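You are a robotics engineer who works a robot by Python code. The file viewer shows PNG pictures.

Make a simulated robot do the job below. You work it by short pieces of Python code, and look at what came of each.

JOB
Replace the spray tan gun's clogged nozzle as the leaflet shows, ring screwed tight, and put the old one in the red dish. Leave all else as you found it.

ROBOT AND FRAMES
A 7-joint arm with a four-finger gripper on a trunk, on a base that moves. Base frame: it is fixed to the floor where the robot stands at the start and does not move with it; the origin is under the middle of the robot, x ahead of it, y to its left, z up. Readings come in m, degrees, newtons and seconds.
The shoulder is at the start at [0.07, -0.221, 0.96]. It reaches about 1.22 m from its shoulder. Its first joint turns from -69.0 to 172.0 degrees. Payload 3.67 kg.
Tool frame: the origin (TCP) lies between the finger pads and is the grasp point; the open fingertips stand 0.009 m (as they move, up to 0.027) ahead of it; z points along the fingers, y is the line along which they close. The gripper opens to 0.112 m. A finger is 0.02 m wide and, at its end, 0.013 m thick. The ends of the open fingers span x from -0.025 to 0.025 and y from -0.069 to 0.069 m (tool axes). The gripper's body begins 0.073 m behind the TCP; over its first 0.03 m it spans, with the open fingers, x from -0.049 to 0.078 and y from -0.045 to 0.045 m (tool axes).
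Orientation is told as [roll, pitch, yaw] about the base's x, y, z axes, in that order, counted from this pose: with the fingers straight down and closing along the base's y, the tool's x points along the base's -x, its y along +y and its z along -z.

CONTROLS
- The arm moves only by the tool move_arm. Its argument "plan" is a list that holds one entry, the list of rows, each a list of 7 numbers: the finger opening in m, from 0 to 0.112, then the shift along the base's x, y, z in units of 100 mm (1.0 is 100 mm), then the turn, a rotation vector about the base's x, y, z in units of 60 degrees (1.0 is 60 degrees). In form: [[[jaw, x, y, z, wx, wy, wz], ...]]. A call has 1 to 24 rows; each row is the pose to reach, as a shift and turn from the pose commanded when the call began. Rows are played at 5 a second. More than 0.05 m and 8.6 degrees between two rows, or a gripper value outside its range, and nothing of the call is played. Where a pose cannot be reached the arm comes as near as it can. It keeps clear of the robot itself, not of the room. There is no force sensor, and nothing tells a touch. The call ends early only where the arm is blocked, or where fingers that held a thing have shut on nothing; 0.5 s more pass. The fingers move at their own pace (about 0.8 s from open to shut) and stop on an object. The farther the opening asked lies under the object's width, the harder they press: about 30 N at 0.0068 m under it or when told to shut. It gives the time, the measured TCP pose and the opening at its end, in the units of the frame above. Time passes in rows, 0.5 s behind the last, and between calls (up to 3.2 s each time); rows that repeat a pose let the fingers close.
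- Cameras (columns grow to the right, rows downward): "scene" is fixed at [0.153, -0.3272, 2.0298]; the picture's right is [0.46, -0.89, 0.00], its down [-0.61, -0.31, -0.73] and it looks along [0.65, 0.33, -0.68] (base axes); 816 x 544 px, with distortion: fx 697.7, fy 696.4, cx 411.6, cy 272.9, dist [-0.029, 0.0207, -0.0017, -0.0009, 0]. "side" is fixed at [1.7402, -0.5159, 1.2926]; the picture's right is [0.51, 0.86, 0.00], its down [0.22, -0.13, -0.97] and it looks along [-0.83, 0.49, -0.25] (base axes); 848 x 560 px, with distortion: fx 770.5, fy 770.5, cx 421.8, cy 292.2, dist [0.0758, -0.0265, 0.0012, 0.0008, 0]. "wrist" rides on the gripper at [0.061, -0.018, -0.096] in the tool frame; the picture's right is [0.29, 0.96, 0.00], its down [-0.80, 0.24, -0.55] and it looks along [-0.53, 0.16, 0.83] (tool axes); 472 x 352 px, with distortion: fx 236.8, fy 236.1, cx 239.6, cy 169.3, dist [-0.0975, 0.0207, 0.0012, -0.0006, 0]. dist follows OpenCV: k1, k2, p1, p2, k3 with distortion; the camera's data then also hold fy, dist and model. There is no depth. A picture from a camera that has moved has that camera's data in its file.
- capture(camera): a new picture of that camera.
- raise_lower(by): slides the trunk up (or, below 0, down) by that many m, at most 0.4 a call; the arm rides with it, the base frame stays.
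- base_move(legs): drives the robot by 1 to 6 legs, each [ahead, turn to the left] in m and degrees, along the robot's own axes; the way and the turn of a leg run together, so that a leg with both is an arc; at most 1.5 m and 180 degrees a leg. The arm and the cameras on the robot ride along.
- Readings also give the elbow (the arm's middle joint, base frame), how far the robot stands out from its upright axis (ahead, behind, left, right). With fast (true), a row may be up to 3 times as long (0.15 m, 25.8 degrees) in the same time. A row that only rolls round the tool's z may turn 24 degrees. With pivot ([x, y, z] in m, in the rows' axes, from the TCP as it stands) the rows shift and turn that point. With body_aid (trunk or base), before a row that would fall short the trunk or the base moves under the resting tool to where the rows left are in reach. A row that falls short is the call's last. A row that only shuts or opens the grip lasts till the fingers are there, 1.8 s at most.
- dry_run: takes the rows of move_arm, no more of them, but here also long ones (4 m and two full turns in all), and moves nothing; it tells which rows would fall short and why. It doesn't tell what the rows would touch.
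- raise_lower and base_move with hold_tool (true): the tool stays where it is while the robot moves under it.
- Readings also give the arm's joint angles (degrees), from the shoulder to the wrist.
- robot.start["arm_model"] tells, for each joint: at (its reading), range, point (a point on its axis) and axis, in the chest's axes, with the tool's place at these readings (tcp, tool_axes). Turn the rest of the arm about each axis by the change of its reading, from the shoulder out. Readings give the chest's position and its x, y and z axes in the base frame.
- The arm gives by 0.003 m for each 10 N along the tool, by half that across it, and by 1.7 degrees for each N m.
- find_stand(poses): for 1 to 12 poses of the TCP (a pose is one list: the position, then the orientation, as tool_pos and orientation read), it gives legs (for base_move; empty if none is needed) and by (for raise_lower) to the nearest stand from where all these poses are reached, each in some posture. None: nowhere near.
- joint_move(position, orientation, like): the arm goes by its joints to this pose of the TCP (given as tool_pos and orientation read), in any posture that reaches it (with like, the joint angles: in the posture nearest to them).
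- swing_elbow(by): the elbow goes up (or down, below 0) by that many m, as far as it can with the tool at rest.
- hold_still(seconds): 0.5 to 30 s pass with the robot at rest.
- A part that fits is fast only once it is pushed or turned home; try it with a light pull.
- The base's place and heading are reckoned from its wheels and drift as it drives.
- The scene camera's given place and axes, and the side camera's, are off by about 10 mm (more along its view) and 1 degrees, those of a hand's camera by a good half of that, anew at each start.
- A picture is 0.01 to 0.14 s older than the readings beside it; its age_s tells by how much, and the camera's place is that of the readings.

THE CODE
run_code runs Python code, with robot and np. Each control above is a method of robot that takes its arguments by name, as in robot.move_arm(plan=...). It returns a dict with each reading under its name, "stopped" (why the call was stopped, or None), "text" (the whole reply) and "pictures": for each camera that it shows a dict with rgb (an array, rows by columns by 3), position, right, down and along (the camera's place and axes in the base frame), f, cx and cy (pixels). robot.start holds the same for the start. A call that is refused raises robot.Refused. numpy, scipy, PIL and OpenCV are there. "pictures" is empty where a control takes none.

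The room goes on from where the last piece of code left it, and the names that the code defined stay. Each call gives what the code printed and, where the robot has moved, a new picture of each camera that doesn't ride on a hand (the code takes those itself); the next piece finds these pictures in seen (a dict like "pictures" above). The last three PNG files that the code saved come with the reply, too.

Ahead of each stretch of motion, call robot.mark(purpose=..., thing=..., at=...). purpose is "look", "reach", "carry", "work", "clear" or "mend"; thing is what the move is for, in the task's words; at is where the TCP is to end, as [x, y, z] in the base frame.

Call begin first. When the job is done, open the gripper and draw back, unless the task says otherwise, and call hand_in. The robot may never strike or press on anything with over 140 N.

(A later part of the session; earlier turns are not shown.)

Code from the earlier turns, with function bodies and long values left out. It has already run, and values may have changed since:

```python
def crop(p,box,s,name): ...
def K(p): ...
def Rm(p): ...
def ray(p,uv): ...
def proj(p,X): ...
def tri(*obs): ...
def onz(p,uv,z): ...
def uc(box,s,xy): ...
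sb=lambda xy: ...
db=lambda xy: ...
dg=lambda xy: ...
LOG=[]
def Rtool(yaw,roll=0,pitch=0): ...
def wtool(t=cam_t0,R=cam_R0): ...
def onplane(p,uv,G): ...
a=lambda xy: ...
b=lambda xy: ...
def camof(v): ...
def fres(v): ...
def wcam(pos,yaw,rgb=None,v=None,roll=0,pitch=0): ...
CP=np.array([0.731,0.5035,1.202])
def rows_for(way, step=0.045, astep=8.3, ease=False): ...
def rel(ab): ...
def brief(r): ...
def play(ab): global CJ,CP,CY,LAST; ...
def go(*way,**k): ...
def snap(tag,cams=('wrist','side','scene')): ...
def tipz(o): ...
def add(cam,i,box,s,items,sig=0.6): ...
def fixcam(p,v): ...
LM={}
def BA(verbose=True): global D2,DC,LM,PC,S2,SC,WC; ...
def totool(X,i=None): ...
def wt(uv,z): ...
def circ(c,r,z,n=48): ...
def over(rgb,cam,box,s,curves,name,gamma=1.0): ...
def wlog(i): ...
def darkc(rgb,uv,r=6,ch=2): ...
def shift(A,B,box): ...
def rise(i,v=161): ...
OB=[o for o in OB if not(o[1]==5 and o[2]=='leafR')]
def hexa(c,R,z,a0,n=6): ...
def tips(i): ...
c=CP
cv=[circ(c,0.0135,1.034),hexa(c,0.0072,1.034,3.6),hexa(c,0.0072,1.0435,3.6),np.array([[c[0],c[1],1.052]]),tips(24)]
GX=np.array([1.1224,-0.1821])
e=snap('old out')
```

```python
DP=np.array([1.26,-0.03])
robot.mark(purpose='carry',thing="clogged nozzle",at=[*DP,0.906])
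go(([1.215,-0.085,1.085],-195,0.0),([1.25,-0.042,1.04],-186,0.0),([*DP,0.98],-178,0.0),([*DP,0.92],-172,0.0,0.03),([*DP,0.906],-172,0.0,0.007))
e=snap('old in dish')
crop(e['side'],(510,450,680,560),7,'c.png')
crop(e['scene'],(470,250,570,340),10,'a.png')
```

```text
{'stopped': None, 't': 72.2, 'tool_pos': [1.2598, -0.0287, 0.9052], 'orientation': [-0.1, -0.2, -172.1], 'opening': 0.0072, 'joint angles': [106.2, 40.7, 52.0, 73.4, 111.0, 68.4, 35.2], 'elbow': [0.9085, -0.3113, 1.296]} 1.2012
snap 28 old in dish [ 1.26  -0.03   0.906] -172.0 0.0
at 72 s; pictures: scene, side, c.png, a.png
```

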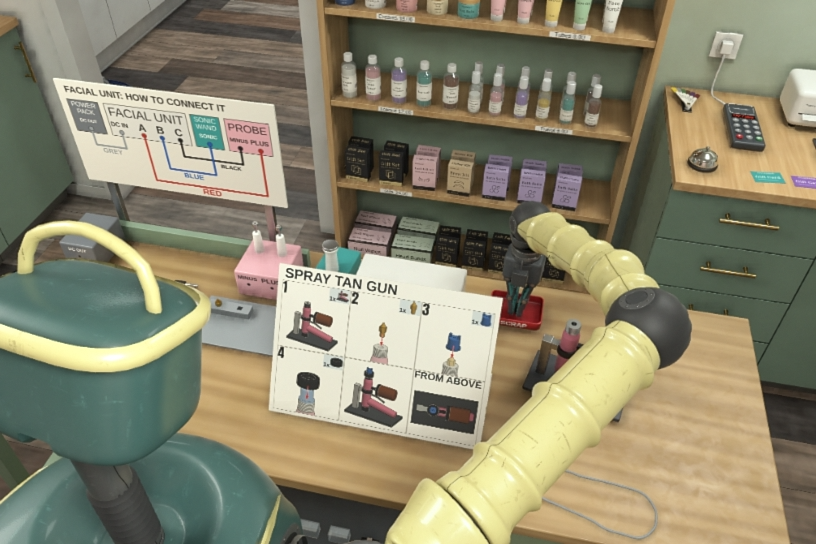

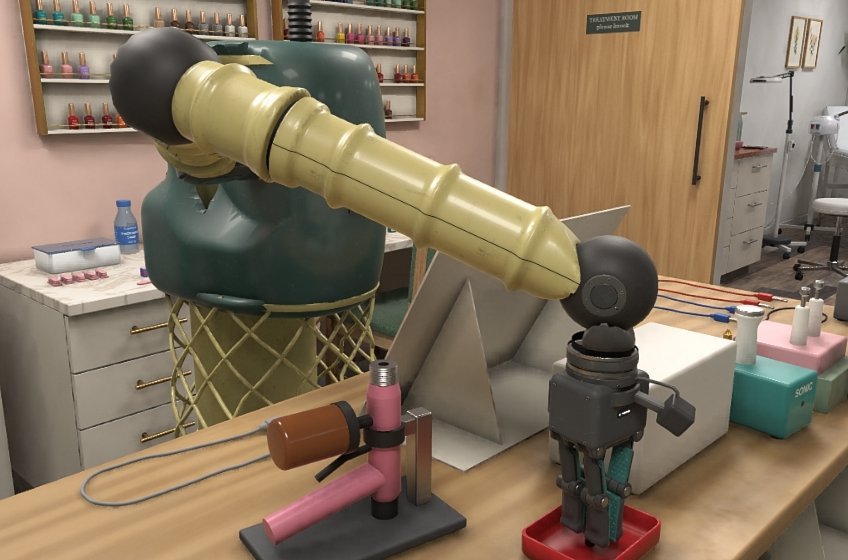

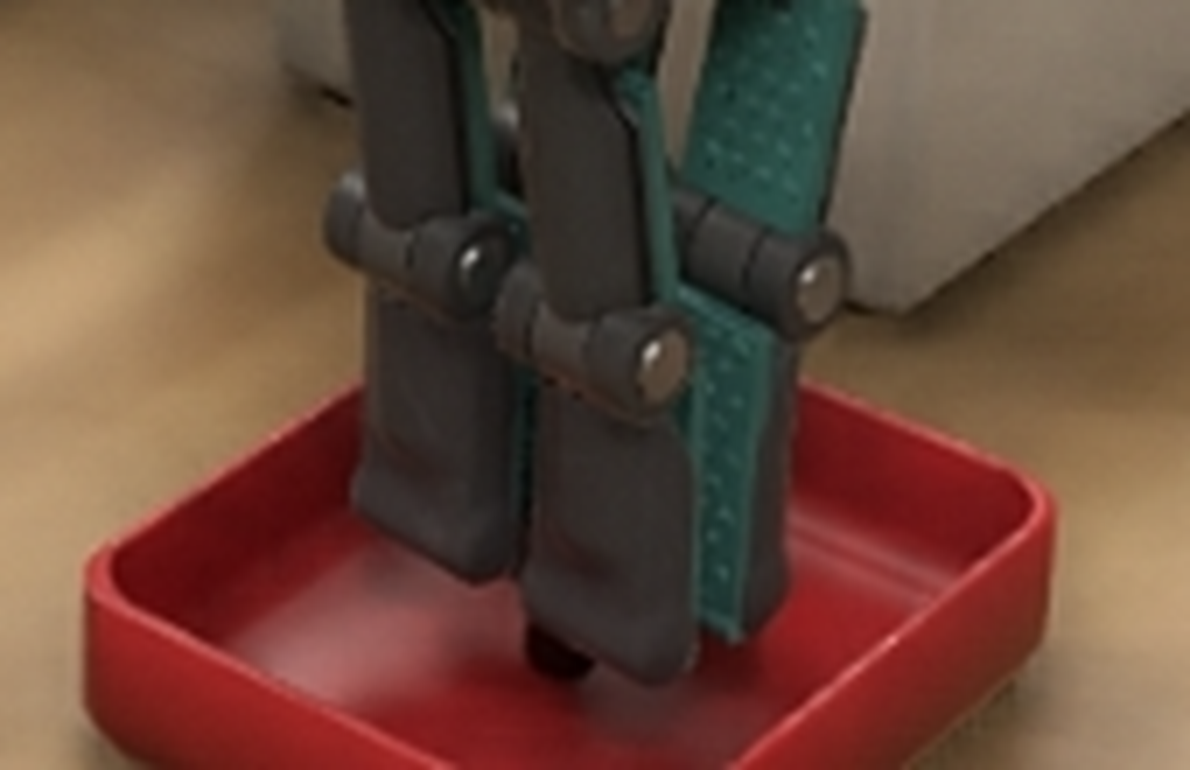

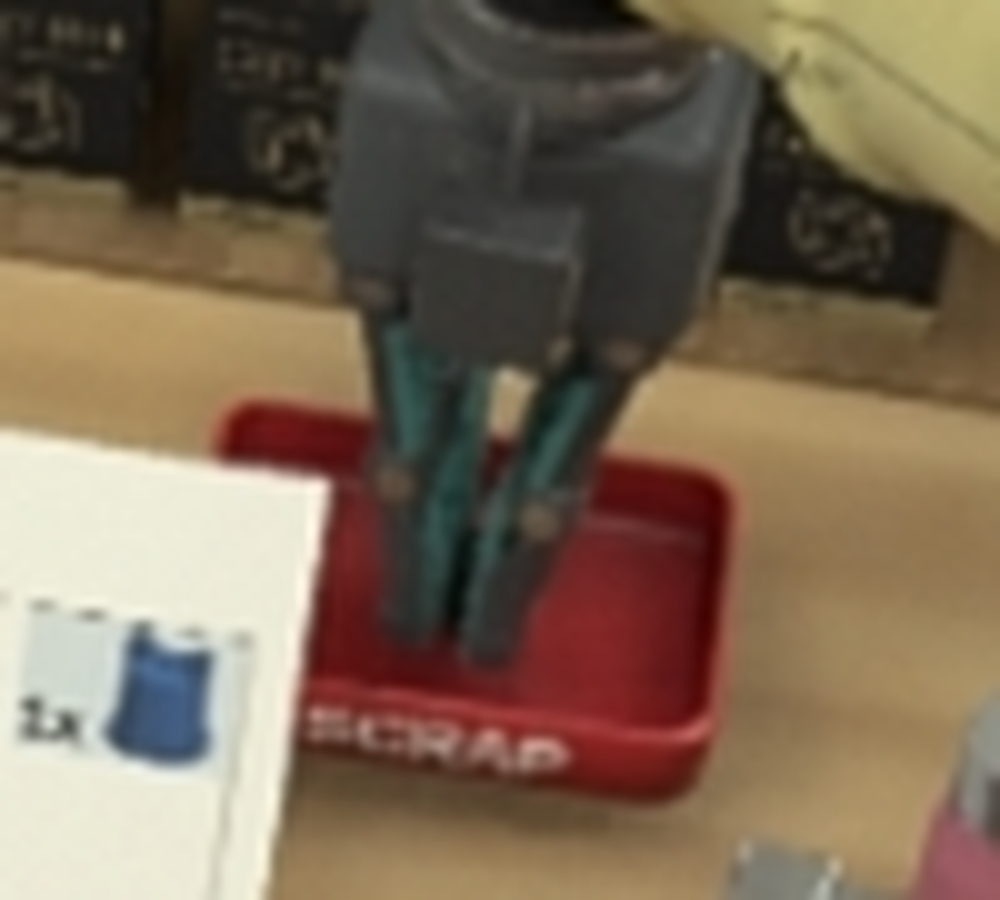

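```python
robot.mark(purpose='clear',thing="clogged nozzle",at=[*DP,0.96])
go(([*DP,0.906],-172,0.036),([*DP,0.96],-165,0.036,0.028))
e=snap('dish left'); crop(e['side'],(510,450,680,560),5,'a.png')
NP=np.array([0.940,0.559])
robot.mark(purpose='reach',thing="new nozzle",at=[*NP,0.913])
go(([1.245,-0.01,1.085],-150,0.04),([1.20,0.06,1.15],-137,0.04),([1.15,0.16,1.17],-123,0.04),([1.02,0.42,1.17],-90,0.04),([0.965,0.52,1.13],-78,0.04),([0.945,0.553,1.07],-74.5,0.04),([*NP,1.01],-74.5,0.04))
e=snap('over new')
crop(e['wrist'],(0,0,472,352),2.5,'b.png')
crop(e['wrist'],(205,60,305,160),10,'c.png')
```

```text
{'stopped': None, 't': 73.6, 'tool_pos': [1.2596, -0.03, 0.9617], 'orientation': [0.1, -0.2, -165.4], 'opening': 0.0353, 'joint angles': [109.6, 41.3, 53.1, 74.0, 111.5, 72.4, 28.4], 'elbow': [0.9018, -0.3196, 1.3174]} 1.2012
snap 29 dish left [ 1.26 -0.03  0.96] -165.0 0.036
{'stopped': None, 't': 79.4, 'tool_pos': [0.9383, 0.5588, 1.0099], 'orientation': [0.0, 0.1, -74.6], 'opening': 0.0405, 'joint angles': [105.3, -4.4, 70.5, 68.7, 112.2, 77.2, -18.9], 'elbow': [0.8756, 0.0898, 1.3219]} 1.2003
snap 30 over new [0.94  0.559 1.01 ] -74.5 0.04
at 79 s; pictures: scene, side, a.png, b.png, c.png
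```

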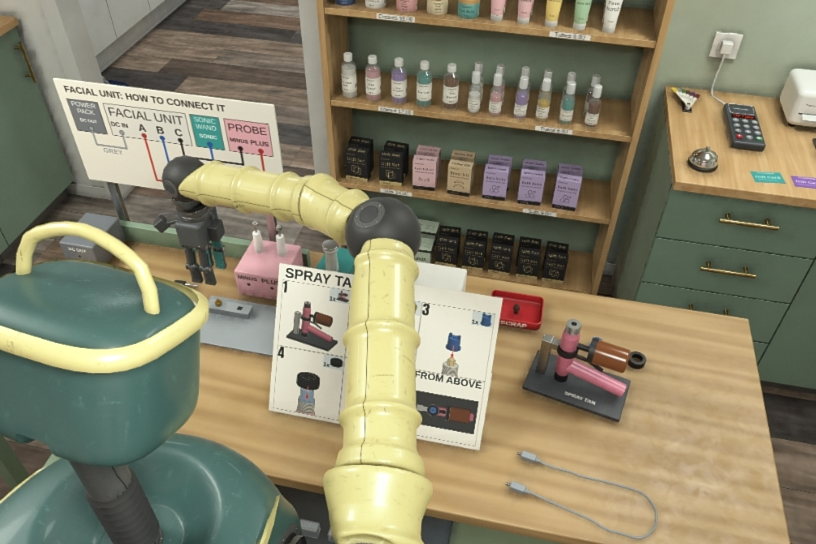

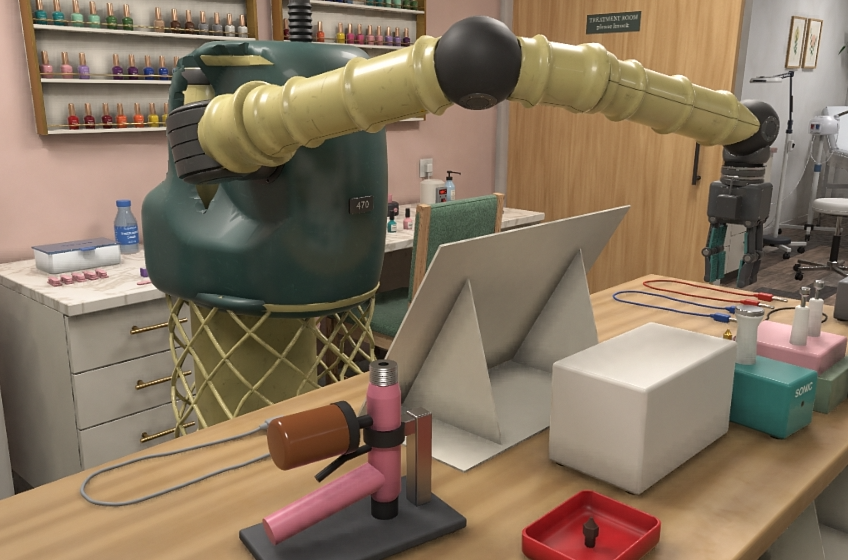

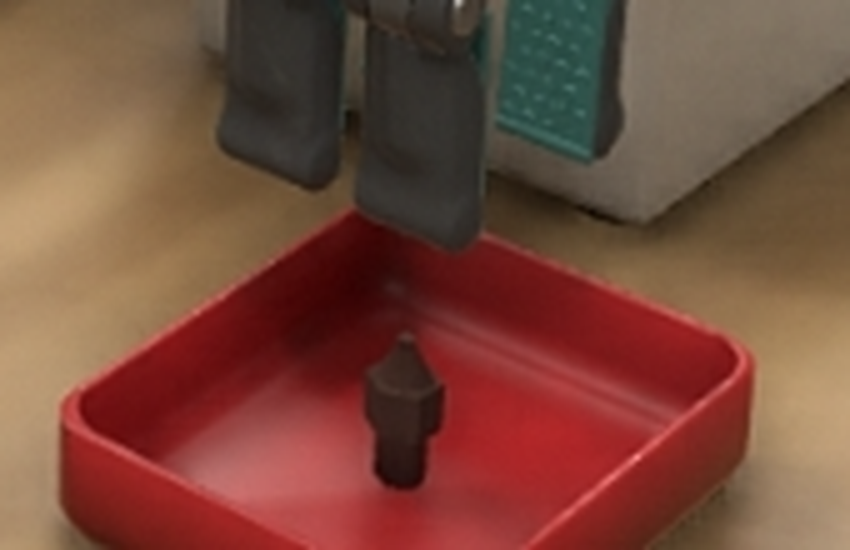

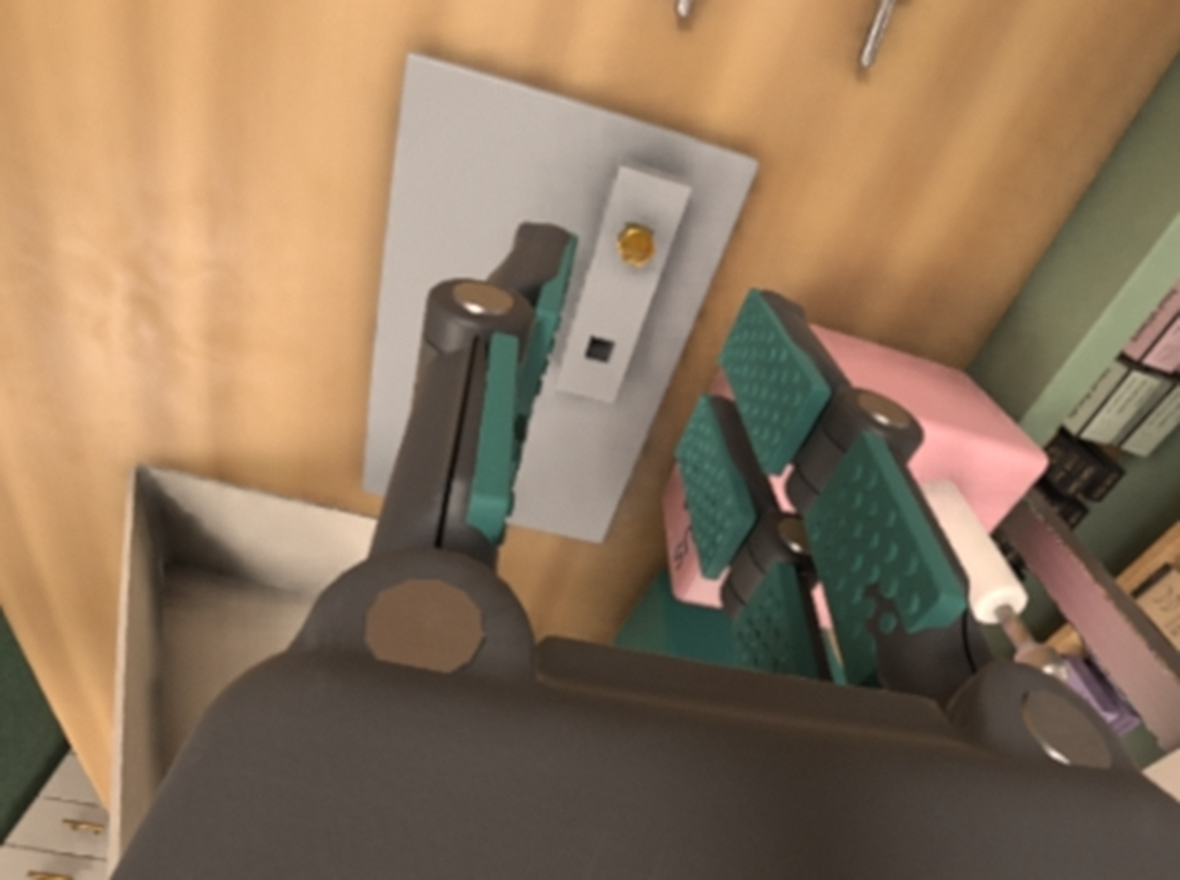

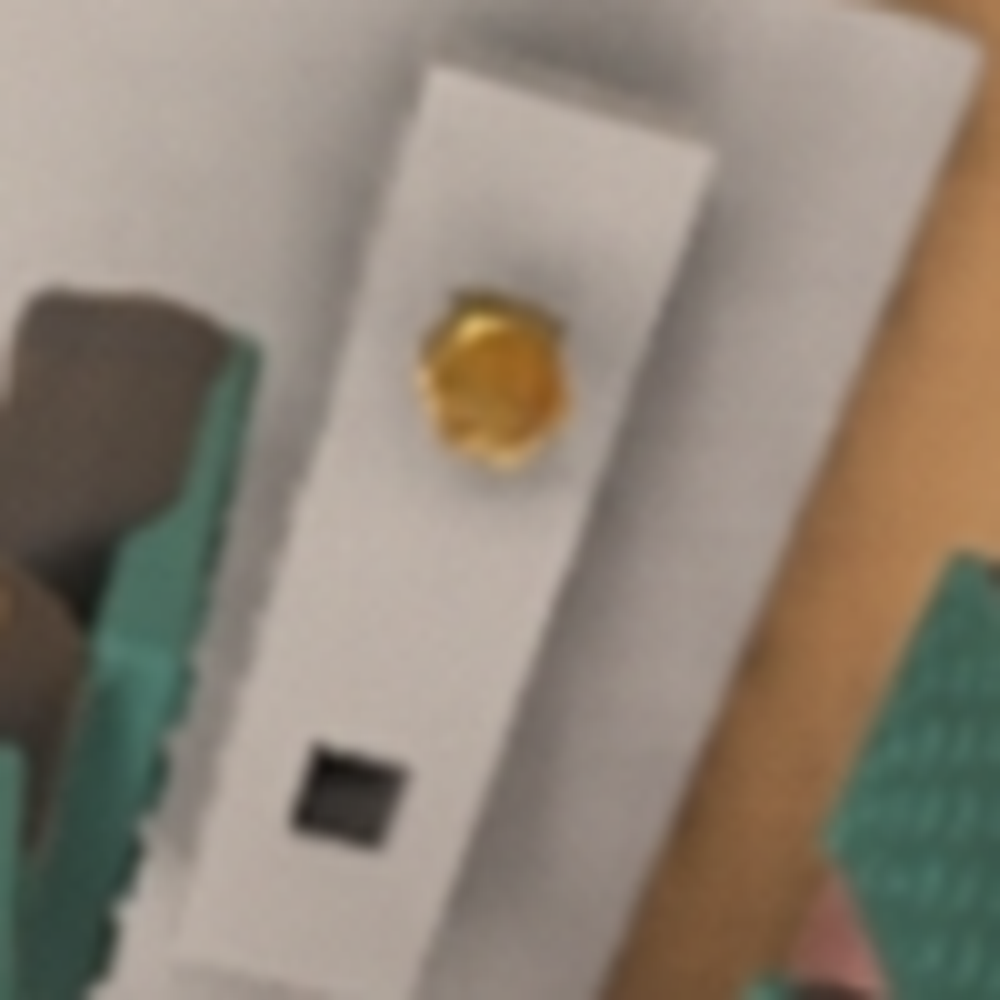

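```python
crop(e['side'],(690,230,780,350),10,'a.png')
crop(e['scene'],(175,245,265,325),12,'b.png')
crop(LOG[1]['wrist'],(160,115,250,190),12,'c.png')
Q=np.array([1.26,-0.03,0.87])
for n,xy in [('tip',(406,335)),('hexL top',(365,375)),('hexL bot',(365,418)),('hexR top',(445,385)),('hexR bot',(444,425)),('stem L',(375,475)),('stem R',(426,475))]: print(n,onplane(D2,uc((510,450),5,xy),Q))
```

```text
tip [0.0011 0.8942]
hexL top [-0.0062  0.8843]
hexL bot [-0.0057  0.875 ]
hexR top [0.0089 0.8847]
hexR bot [0.0092 0.8761]
stem L [-0.0032  0.863 ]
stem R [0.0064 0.8647]
at 79 s; pictures: a.png, b.png, c.png
```

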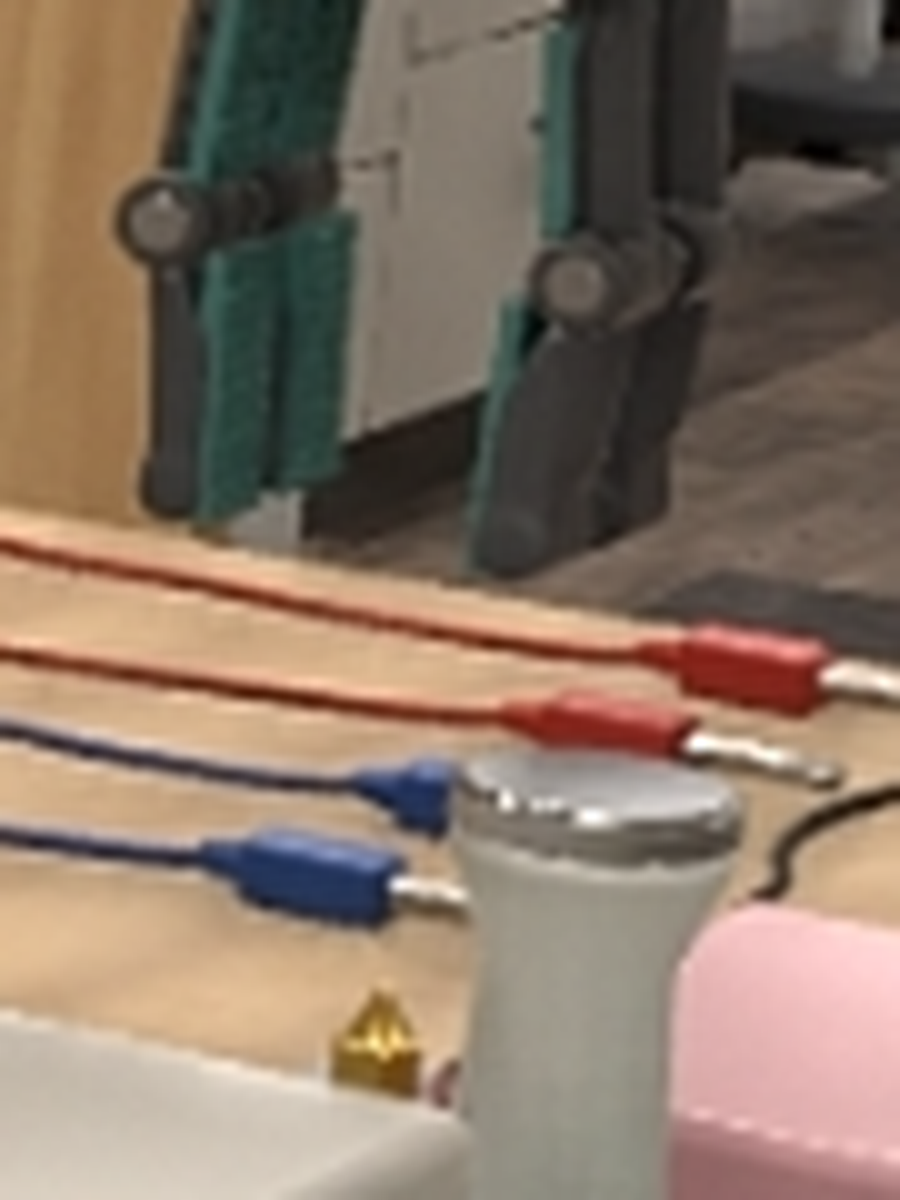

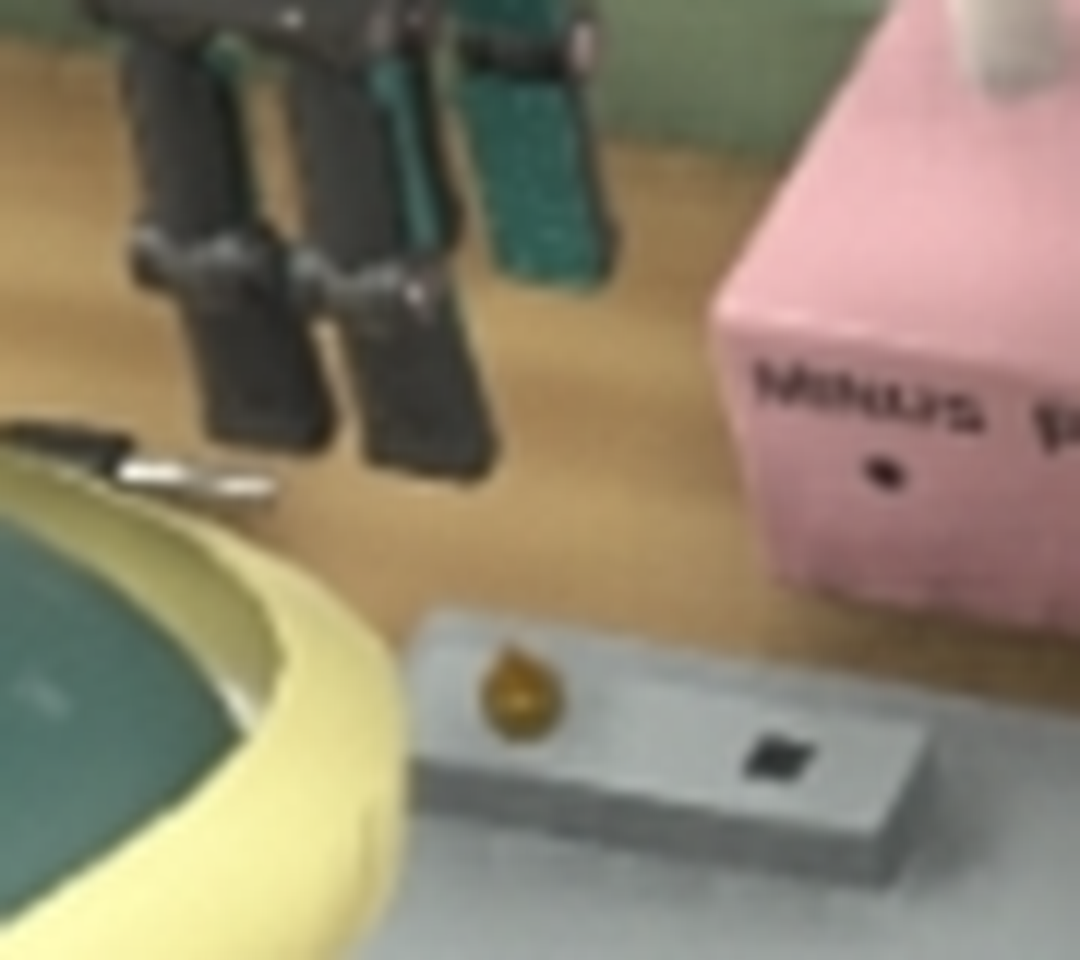

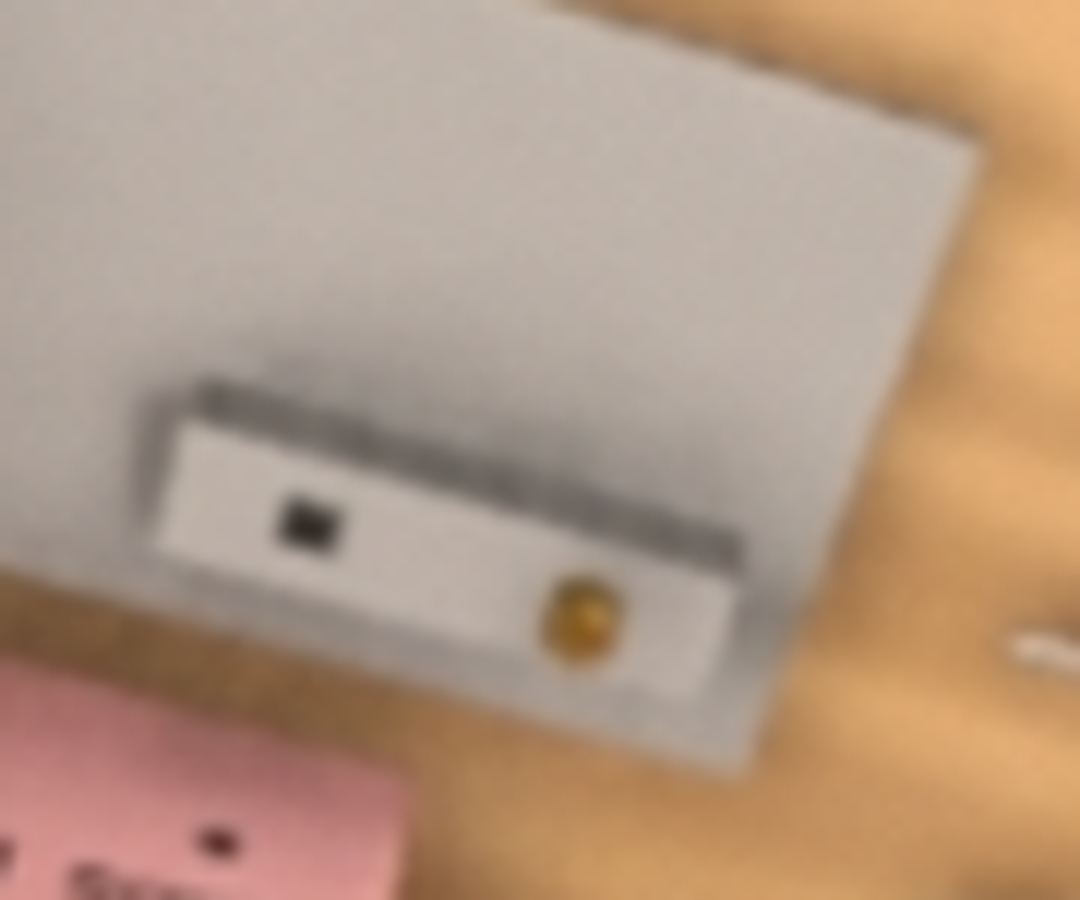

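```python
OB=[o for o in OB if o[2]!='noz' and not(o[2]=='hole' and o[0]=='wrist')]
add('side',30,(690,230),10,[((-.025,-1,0),(205,525)),((.025,-1,0),(345,475)),((-.025,1,0),(465,572)),('noz',(378,1046))])
add('scene',30,(175,245),12,[((-.005,1,0),(497,275)),((-.025,1,0),(600,295)),('noz',(519,686)),('bNR',(874,835)),('bFR',(932,725)),('mFL',(433,603))])
add('wrist',30,(205,60),10,[('hole',(350,797)),('bNL',(430,63)),('bFL',(718,152)),('noz',(497,392)),('mFL',(985,42)),('bNR',(170,958))])
add('wrist',30,(0,0),2.5,[('mNL',(408,53)),('bFR',(613,402))],1.0)
add('wrist',1,(160,115),12,[('hole',(310,524)),('noz',(582,628)),('bNL',(740,578)),('bFL',(695,697)),('bNR',(183,415)),('bFR',(152,545)),('mNL',(985,147)),('mFL',(742,777))])
BA()
n=LM['noz']
cv=[hexa(n,0.0072,n[2]-0.0095,15.5),hexa(n,0.0072,n[2],15.5),np.array([[n[0],n[1],n[2]+0.009]])]
over(e['wrist']['rgb'],wlog(30),(235,80,275,120),20,cv,'a.png',1)
```

```text
bFL [0.9521 0.5882 0.8797] [0.0012 0.0008 0.0033]
bFR [0.9778 0.4928 0.8826] [0.0012 0.001  0.0018]
bNL [0.9246 0.5807 0.8813] [0.0009 0.0008 0.0029]
bNR [0.9514 0.4852 0.8823] [0.0009 0.0009 0.0016]
cap [ 1.1226 -0.1827  1.0561] [0.0003 0.0003 0.0004]
dFL [1.2829 0.0392 0.8818] [0.002  0.0023 0.0022]
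dFR [ 1.3107 -0.074   0.882 ] [0.0112 0.0054 0.0122]
dNR [ 1.234  -0.0939  0.8822] [0.0019 0.0019 0.0021]
foot [ 1.0739 -0.0515  0.8607] [0.0008 0.0008 0.0013]
hole [0.9579 0.5132 0.8827] [0.0009 0.0009 0.0017]
leafL [0.9176 0.3426 1.1223] [0.0018 0.0011 0.0014]
leafR [ 1.0326 -0.0628  1.1238] [0.0013 0.001  0.0012]
mFL [0.9711 0.6097 0.8662] [0.0012 0.0008 0.0024]
mNL [0.8386 0.5722 0.8652] [0.001  0.001  0.0025]
minus [1.0139 0.5278 0.9028] [0.0037 0.0029 0.0047]
noz [0.9444 0.5607 0.8923] [0.0007 0.0007 0.0011]
pFL [ 1.1725 -0.1159  0.87  ] [0.0005 0.0005 0.001 ]
pFR [ 1.185  -0.3141  0.8667] [0.0008 0.0011 0.002 ]
pNL [ 1.065  -0.1218  0.8689] [0.0005 0.0006 0.0015]
pNR [ 1.0766 -0.3205  0.8698] [0.0009 0.0008 0.0012]
plus [1.0305 0.4752 0.9015] [0.0033 0.0023 0.004 ]
post [ 1.1201 -0.1408  0.9723] [0.0004 0.0004 0.0007]
WC [-0.     -0.0075 -0.0048 -0.0016  0.0029 -0.005 ] 
SC [ 0.0144  0.0091 -0.0251  0.0125  0.0084 -0.01  ] 
DC [ 0.0145  0.003   0.0084 -0.0003  0.0122 -0.0049] 0.04499521014253213 rms 0.6420879047565535
1 [ 0.0003  0.0002  0.0002  0.0009 -0.0048  0.0017]
2 [ 0.0016  0.0004 -0.0006 -0.0002  0.0024 -0.0033]
3 [-0.0003 -0.0002  0.      0.     -0.0003  0.0003]
4 [-0.0004  0.      0.     -0.     -0.      0.    ]
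5 [-0.     -0.0002  0.0001 -0.0024  0.0003 -0.0012]
6 [-0.0005  0.0001  0.0003  0.0019 -0.0019  0.0002]
8 [-0.0001  0.0003  0.0001  0.0002  0.0009  0.0001]
15 [ 0.0001  0.      0.     -0.0003  0.0013  0.0003]
16 [-0.0003 -0.0004  0.0002  0.0018 -0.0022  0.0003]
30 [-0.0004 -0.0003 -0.0002 -0.0011 -0.0001 -0.0005]
res ('wrist', 6, 'dNR') [0.6084 2.4693]
at 79 s; pictures: a.png
```

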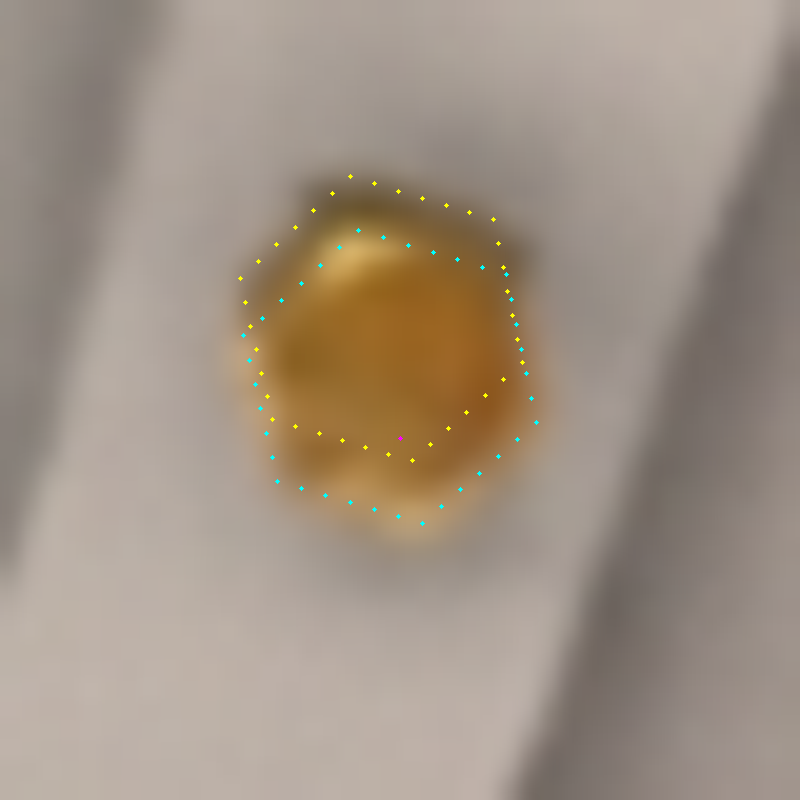

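```python
NP=np.array([0.9447,0.5608])
robot.mark(purpose='reach',thing="new nozzle",at=[*NP,0.912])
go(([*NP,0.95],-74.5,0.03,0.03),([*NP,0.9125],-74.5,0.03,0.0125))
e=snap('at new')
c=CP
cv=[hexa(c,0.0072,0.8828,15.5),hexa(c,0.0072,0.8923,15.5),np.array([[c[0],c[1],0.9013]]),tips(31)]
over(e['wrist']['rgb'],wlog(31),(215,90,300,185),11,cv,'a.png',0.8)
over(e['side']['rgb'],D2,(695,290,765,350),14,cv,'b.png',0.8)
crop(e['wrist'],(160,30,370,240),5,'c.png')
```

```text
{'stopped': None, 't': 81.1, 'tool_pos': [0.9453, 0.5607, 0.9124], 'orientation': [0.0, 0.1, -74.6], 'opening': 0.0302, 'joint angles': [99.2, -5.7, 67.1, 66.8, 108.6, 72.4, -19.1], 'elbow': [0.8808, 0.1025, 1.27]} 1.2003
snap 31 at new [0.9447 0.5608 0.9125] -74.5 0.03
at 81 s; pictures: scene, side, a.png, b.png, c.png
```

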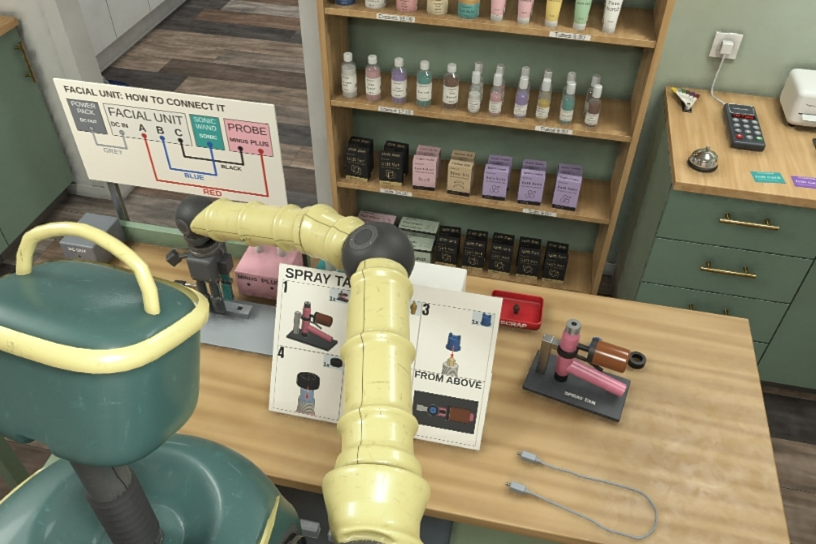

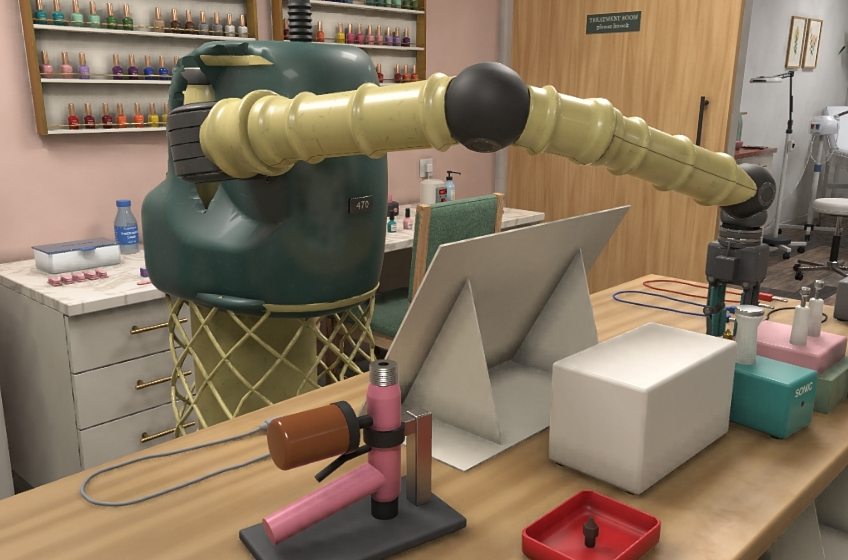

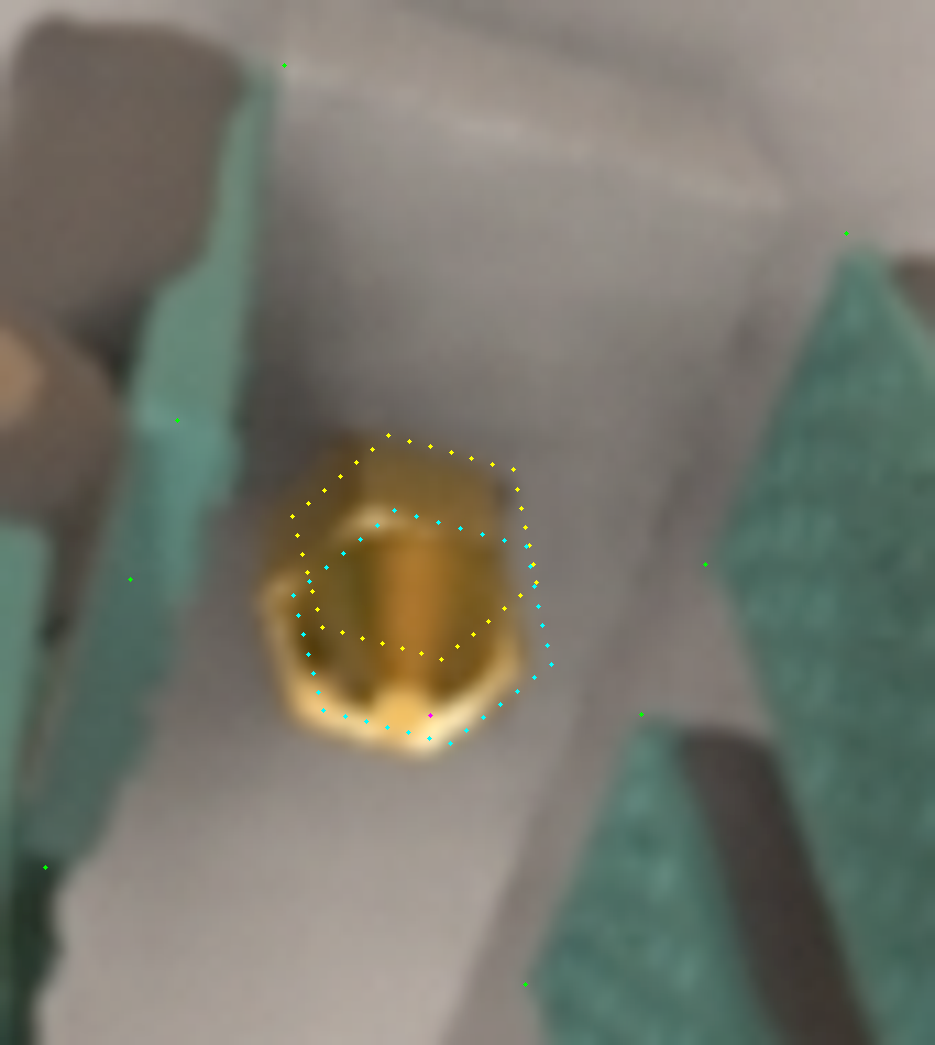

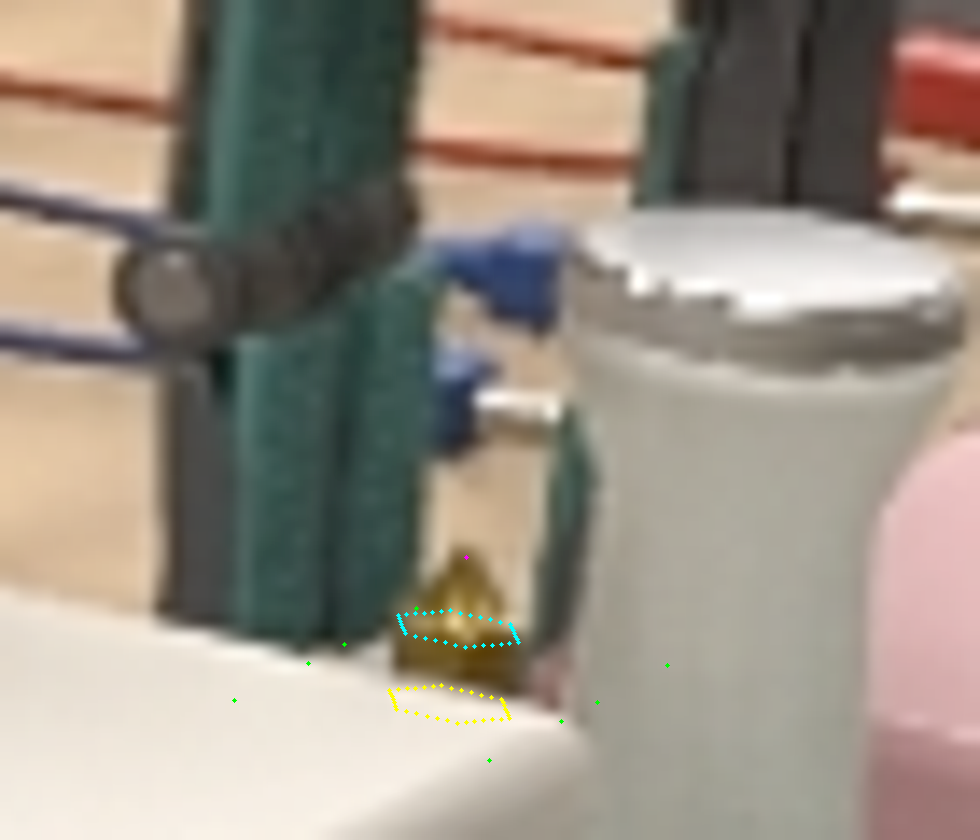

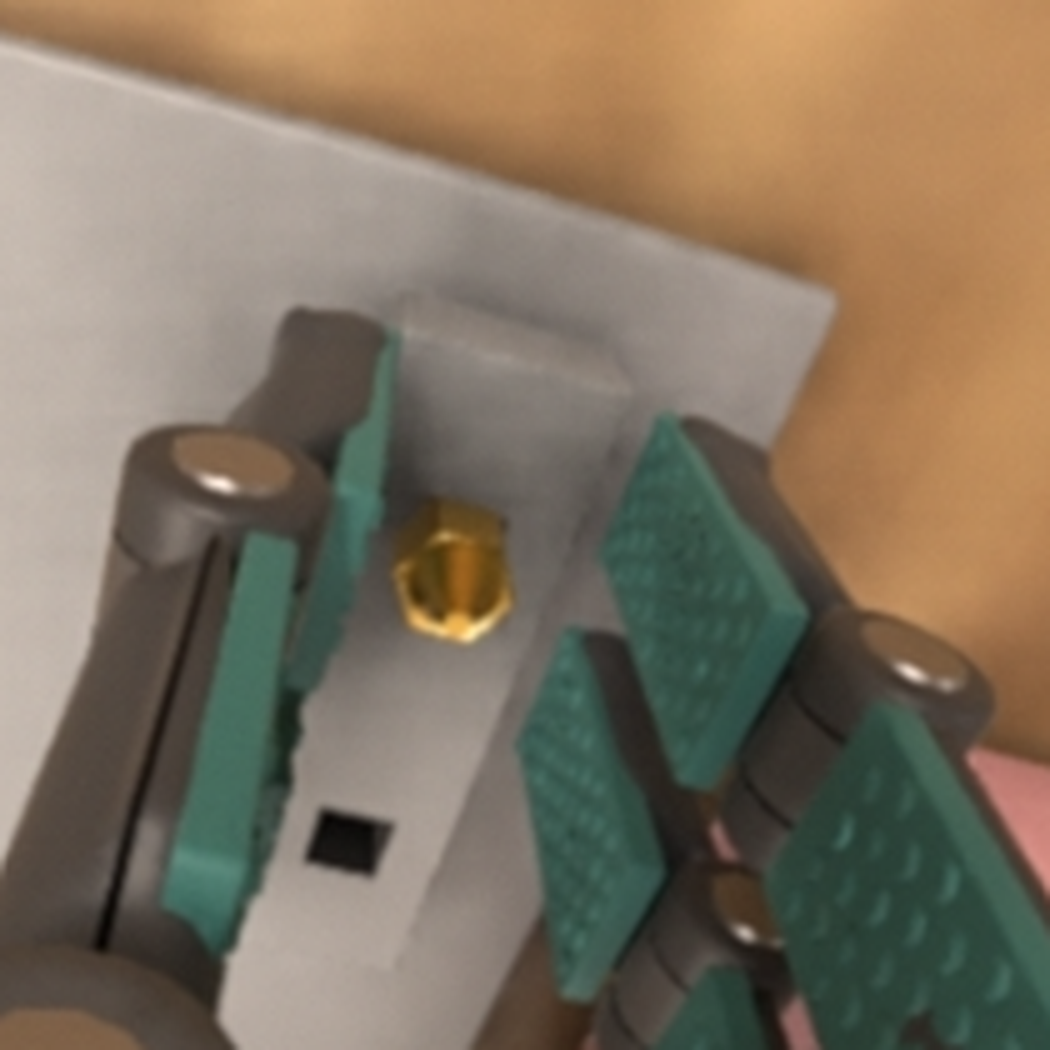

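```python
NP=NP+np.array([-0.00085,-0.00075])
go(([*NP,0.912],-74.5,0.02),([*NP,0.912],-74.5,0.0))
e=snap('new gripped')
if 0.006<LAST['opening']<0.011:
    robot.mark(purpose='carry',thing="new nozzle",at=[*GX,1.0628])
    go(([*NP,0.93],-74.5,0.0,0.006),([*NP,0.985],-74.5,0.0,0.02))
    e=snap('new lifted')
crop(e['side'],(690,250,780,350),10,'a.png')
crop(e['scene'],(175,245,265,325),12,'b.png')
crop(e['wrist'],(160,30,370,240),5,'c.png')
```

```text
{'stopped': None, 't': 81.8, 'tool_pos': [0.9448, 0.5599, 0.9128], 'orientation': [0.0, 0.1, -74.5], 'opening': 0.0071, 'joint angles': [99.3, -5.6, 67.1, 67.1, 108.5, 72.3, -18.9], 'elbow': [0.8808, 0.1025, 1.27]} 1.2003
snap 32 new gripped [0.9438 0.56   0.912 ] -74.5 0.0
{'stopped': None, 't': 83.5, 'tool_pos': [0.9436, 0.5606, 0.9851], 'orientation': [0.0, 0.1, -74.6], 'opening': 0.0071, 'joint angles': [103.5, -4.8, 70.0, 67.8, 110.9, 76.3, -19.2], 'elbow': [0.8806, 0.0951, 1.3054]} 1.2003
snap 33 new lifted [0.9438 0.56   0.985 ] -74.5 0.0
at 83 s; pictures: scene, side, a.png, b.png, c.png
```

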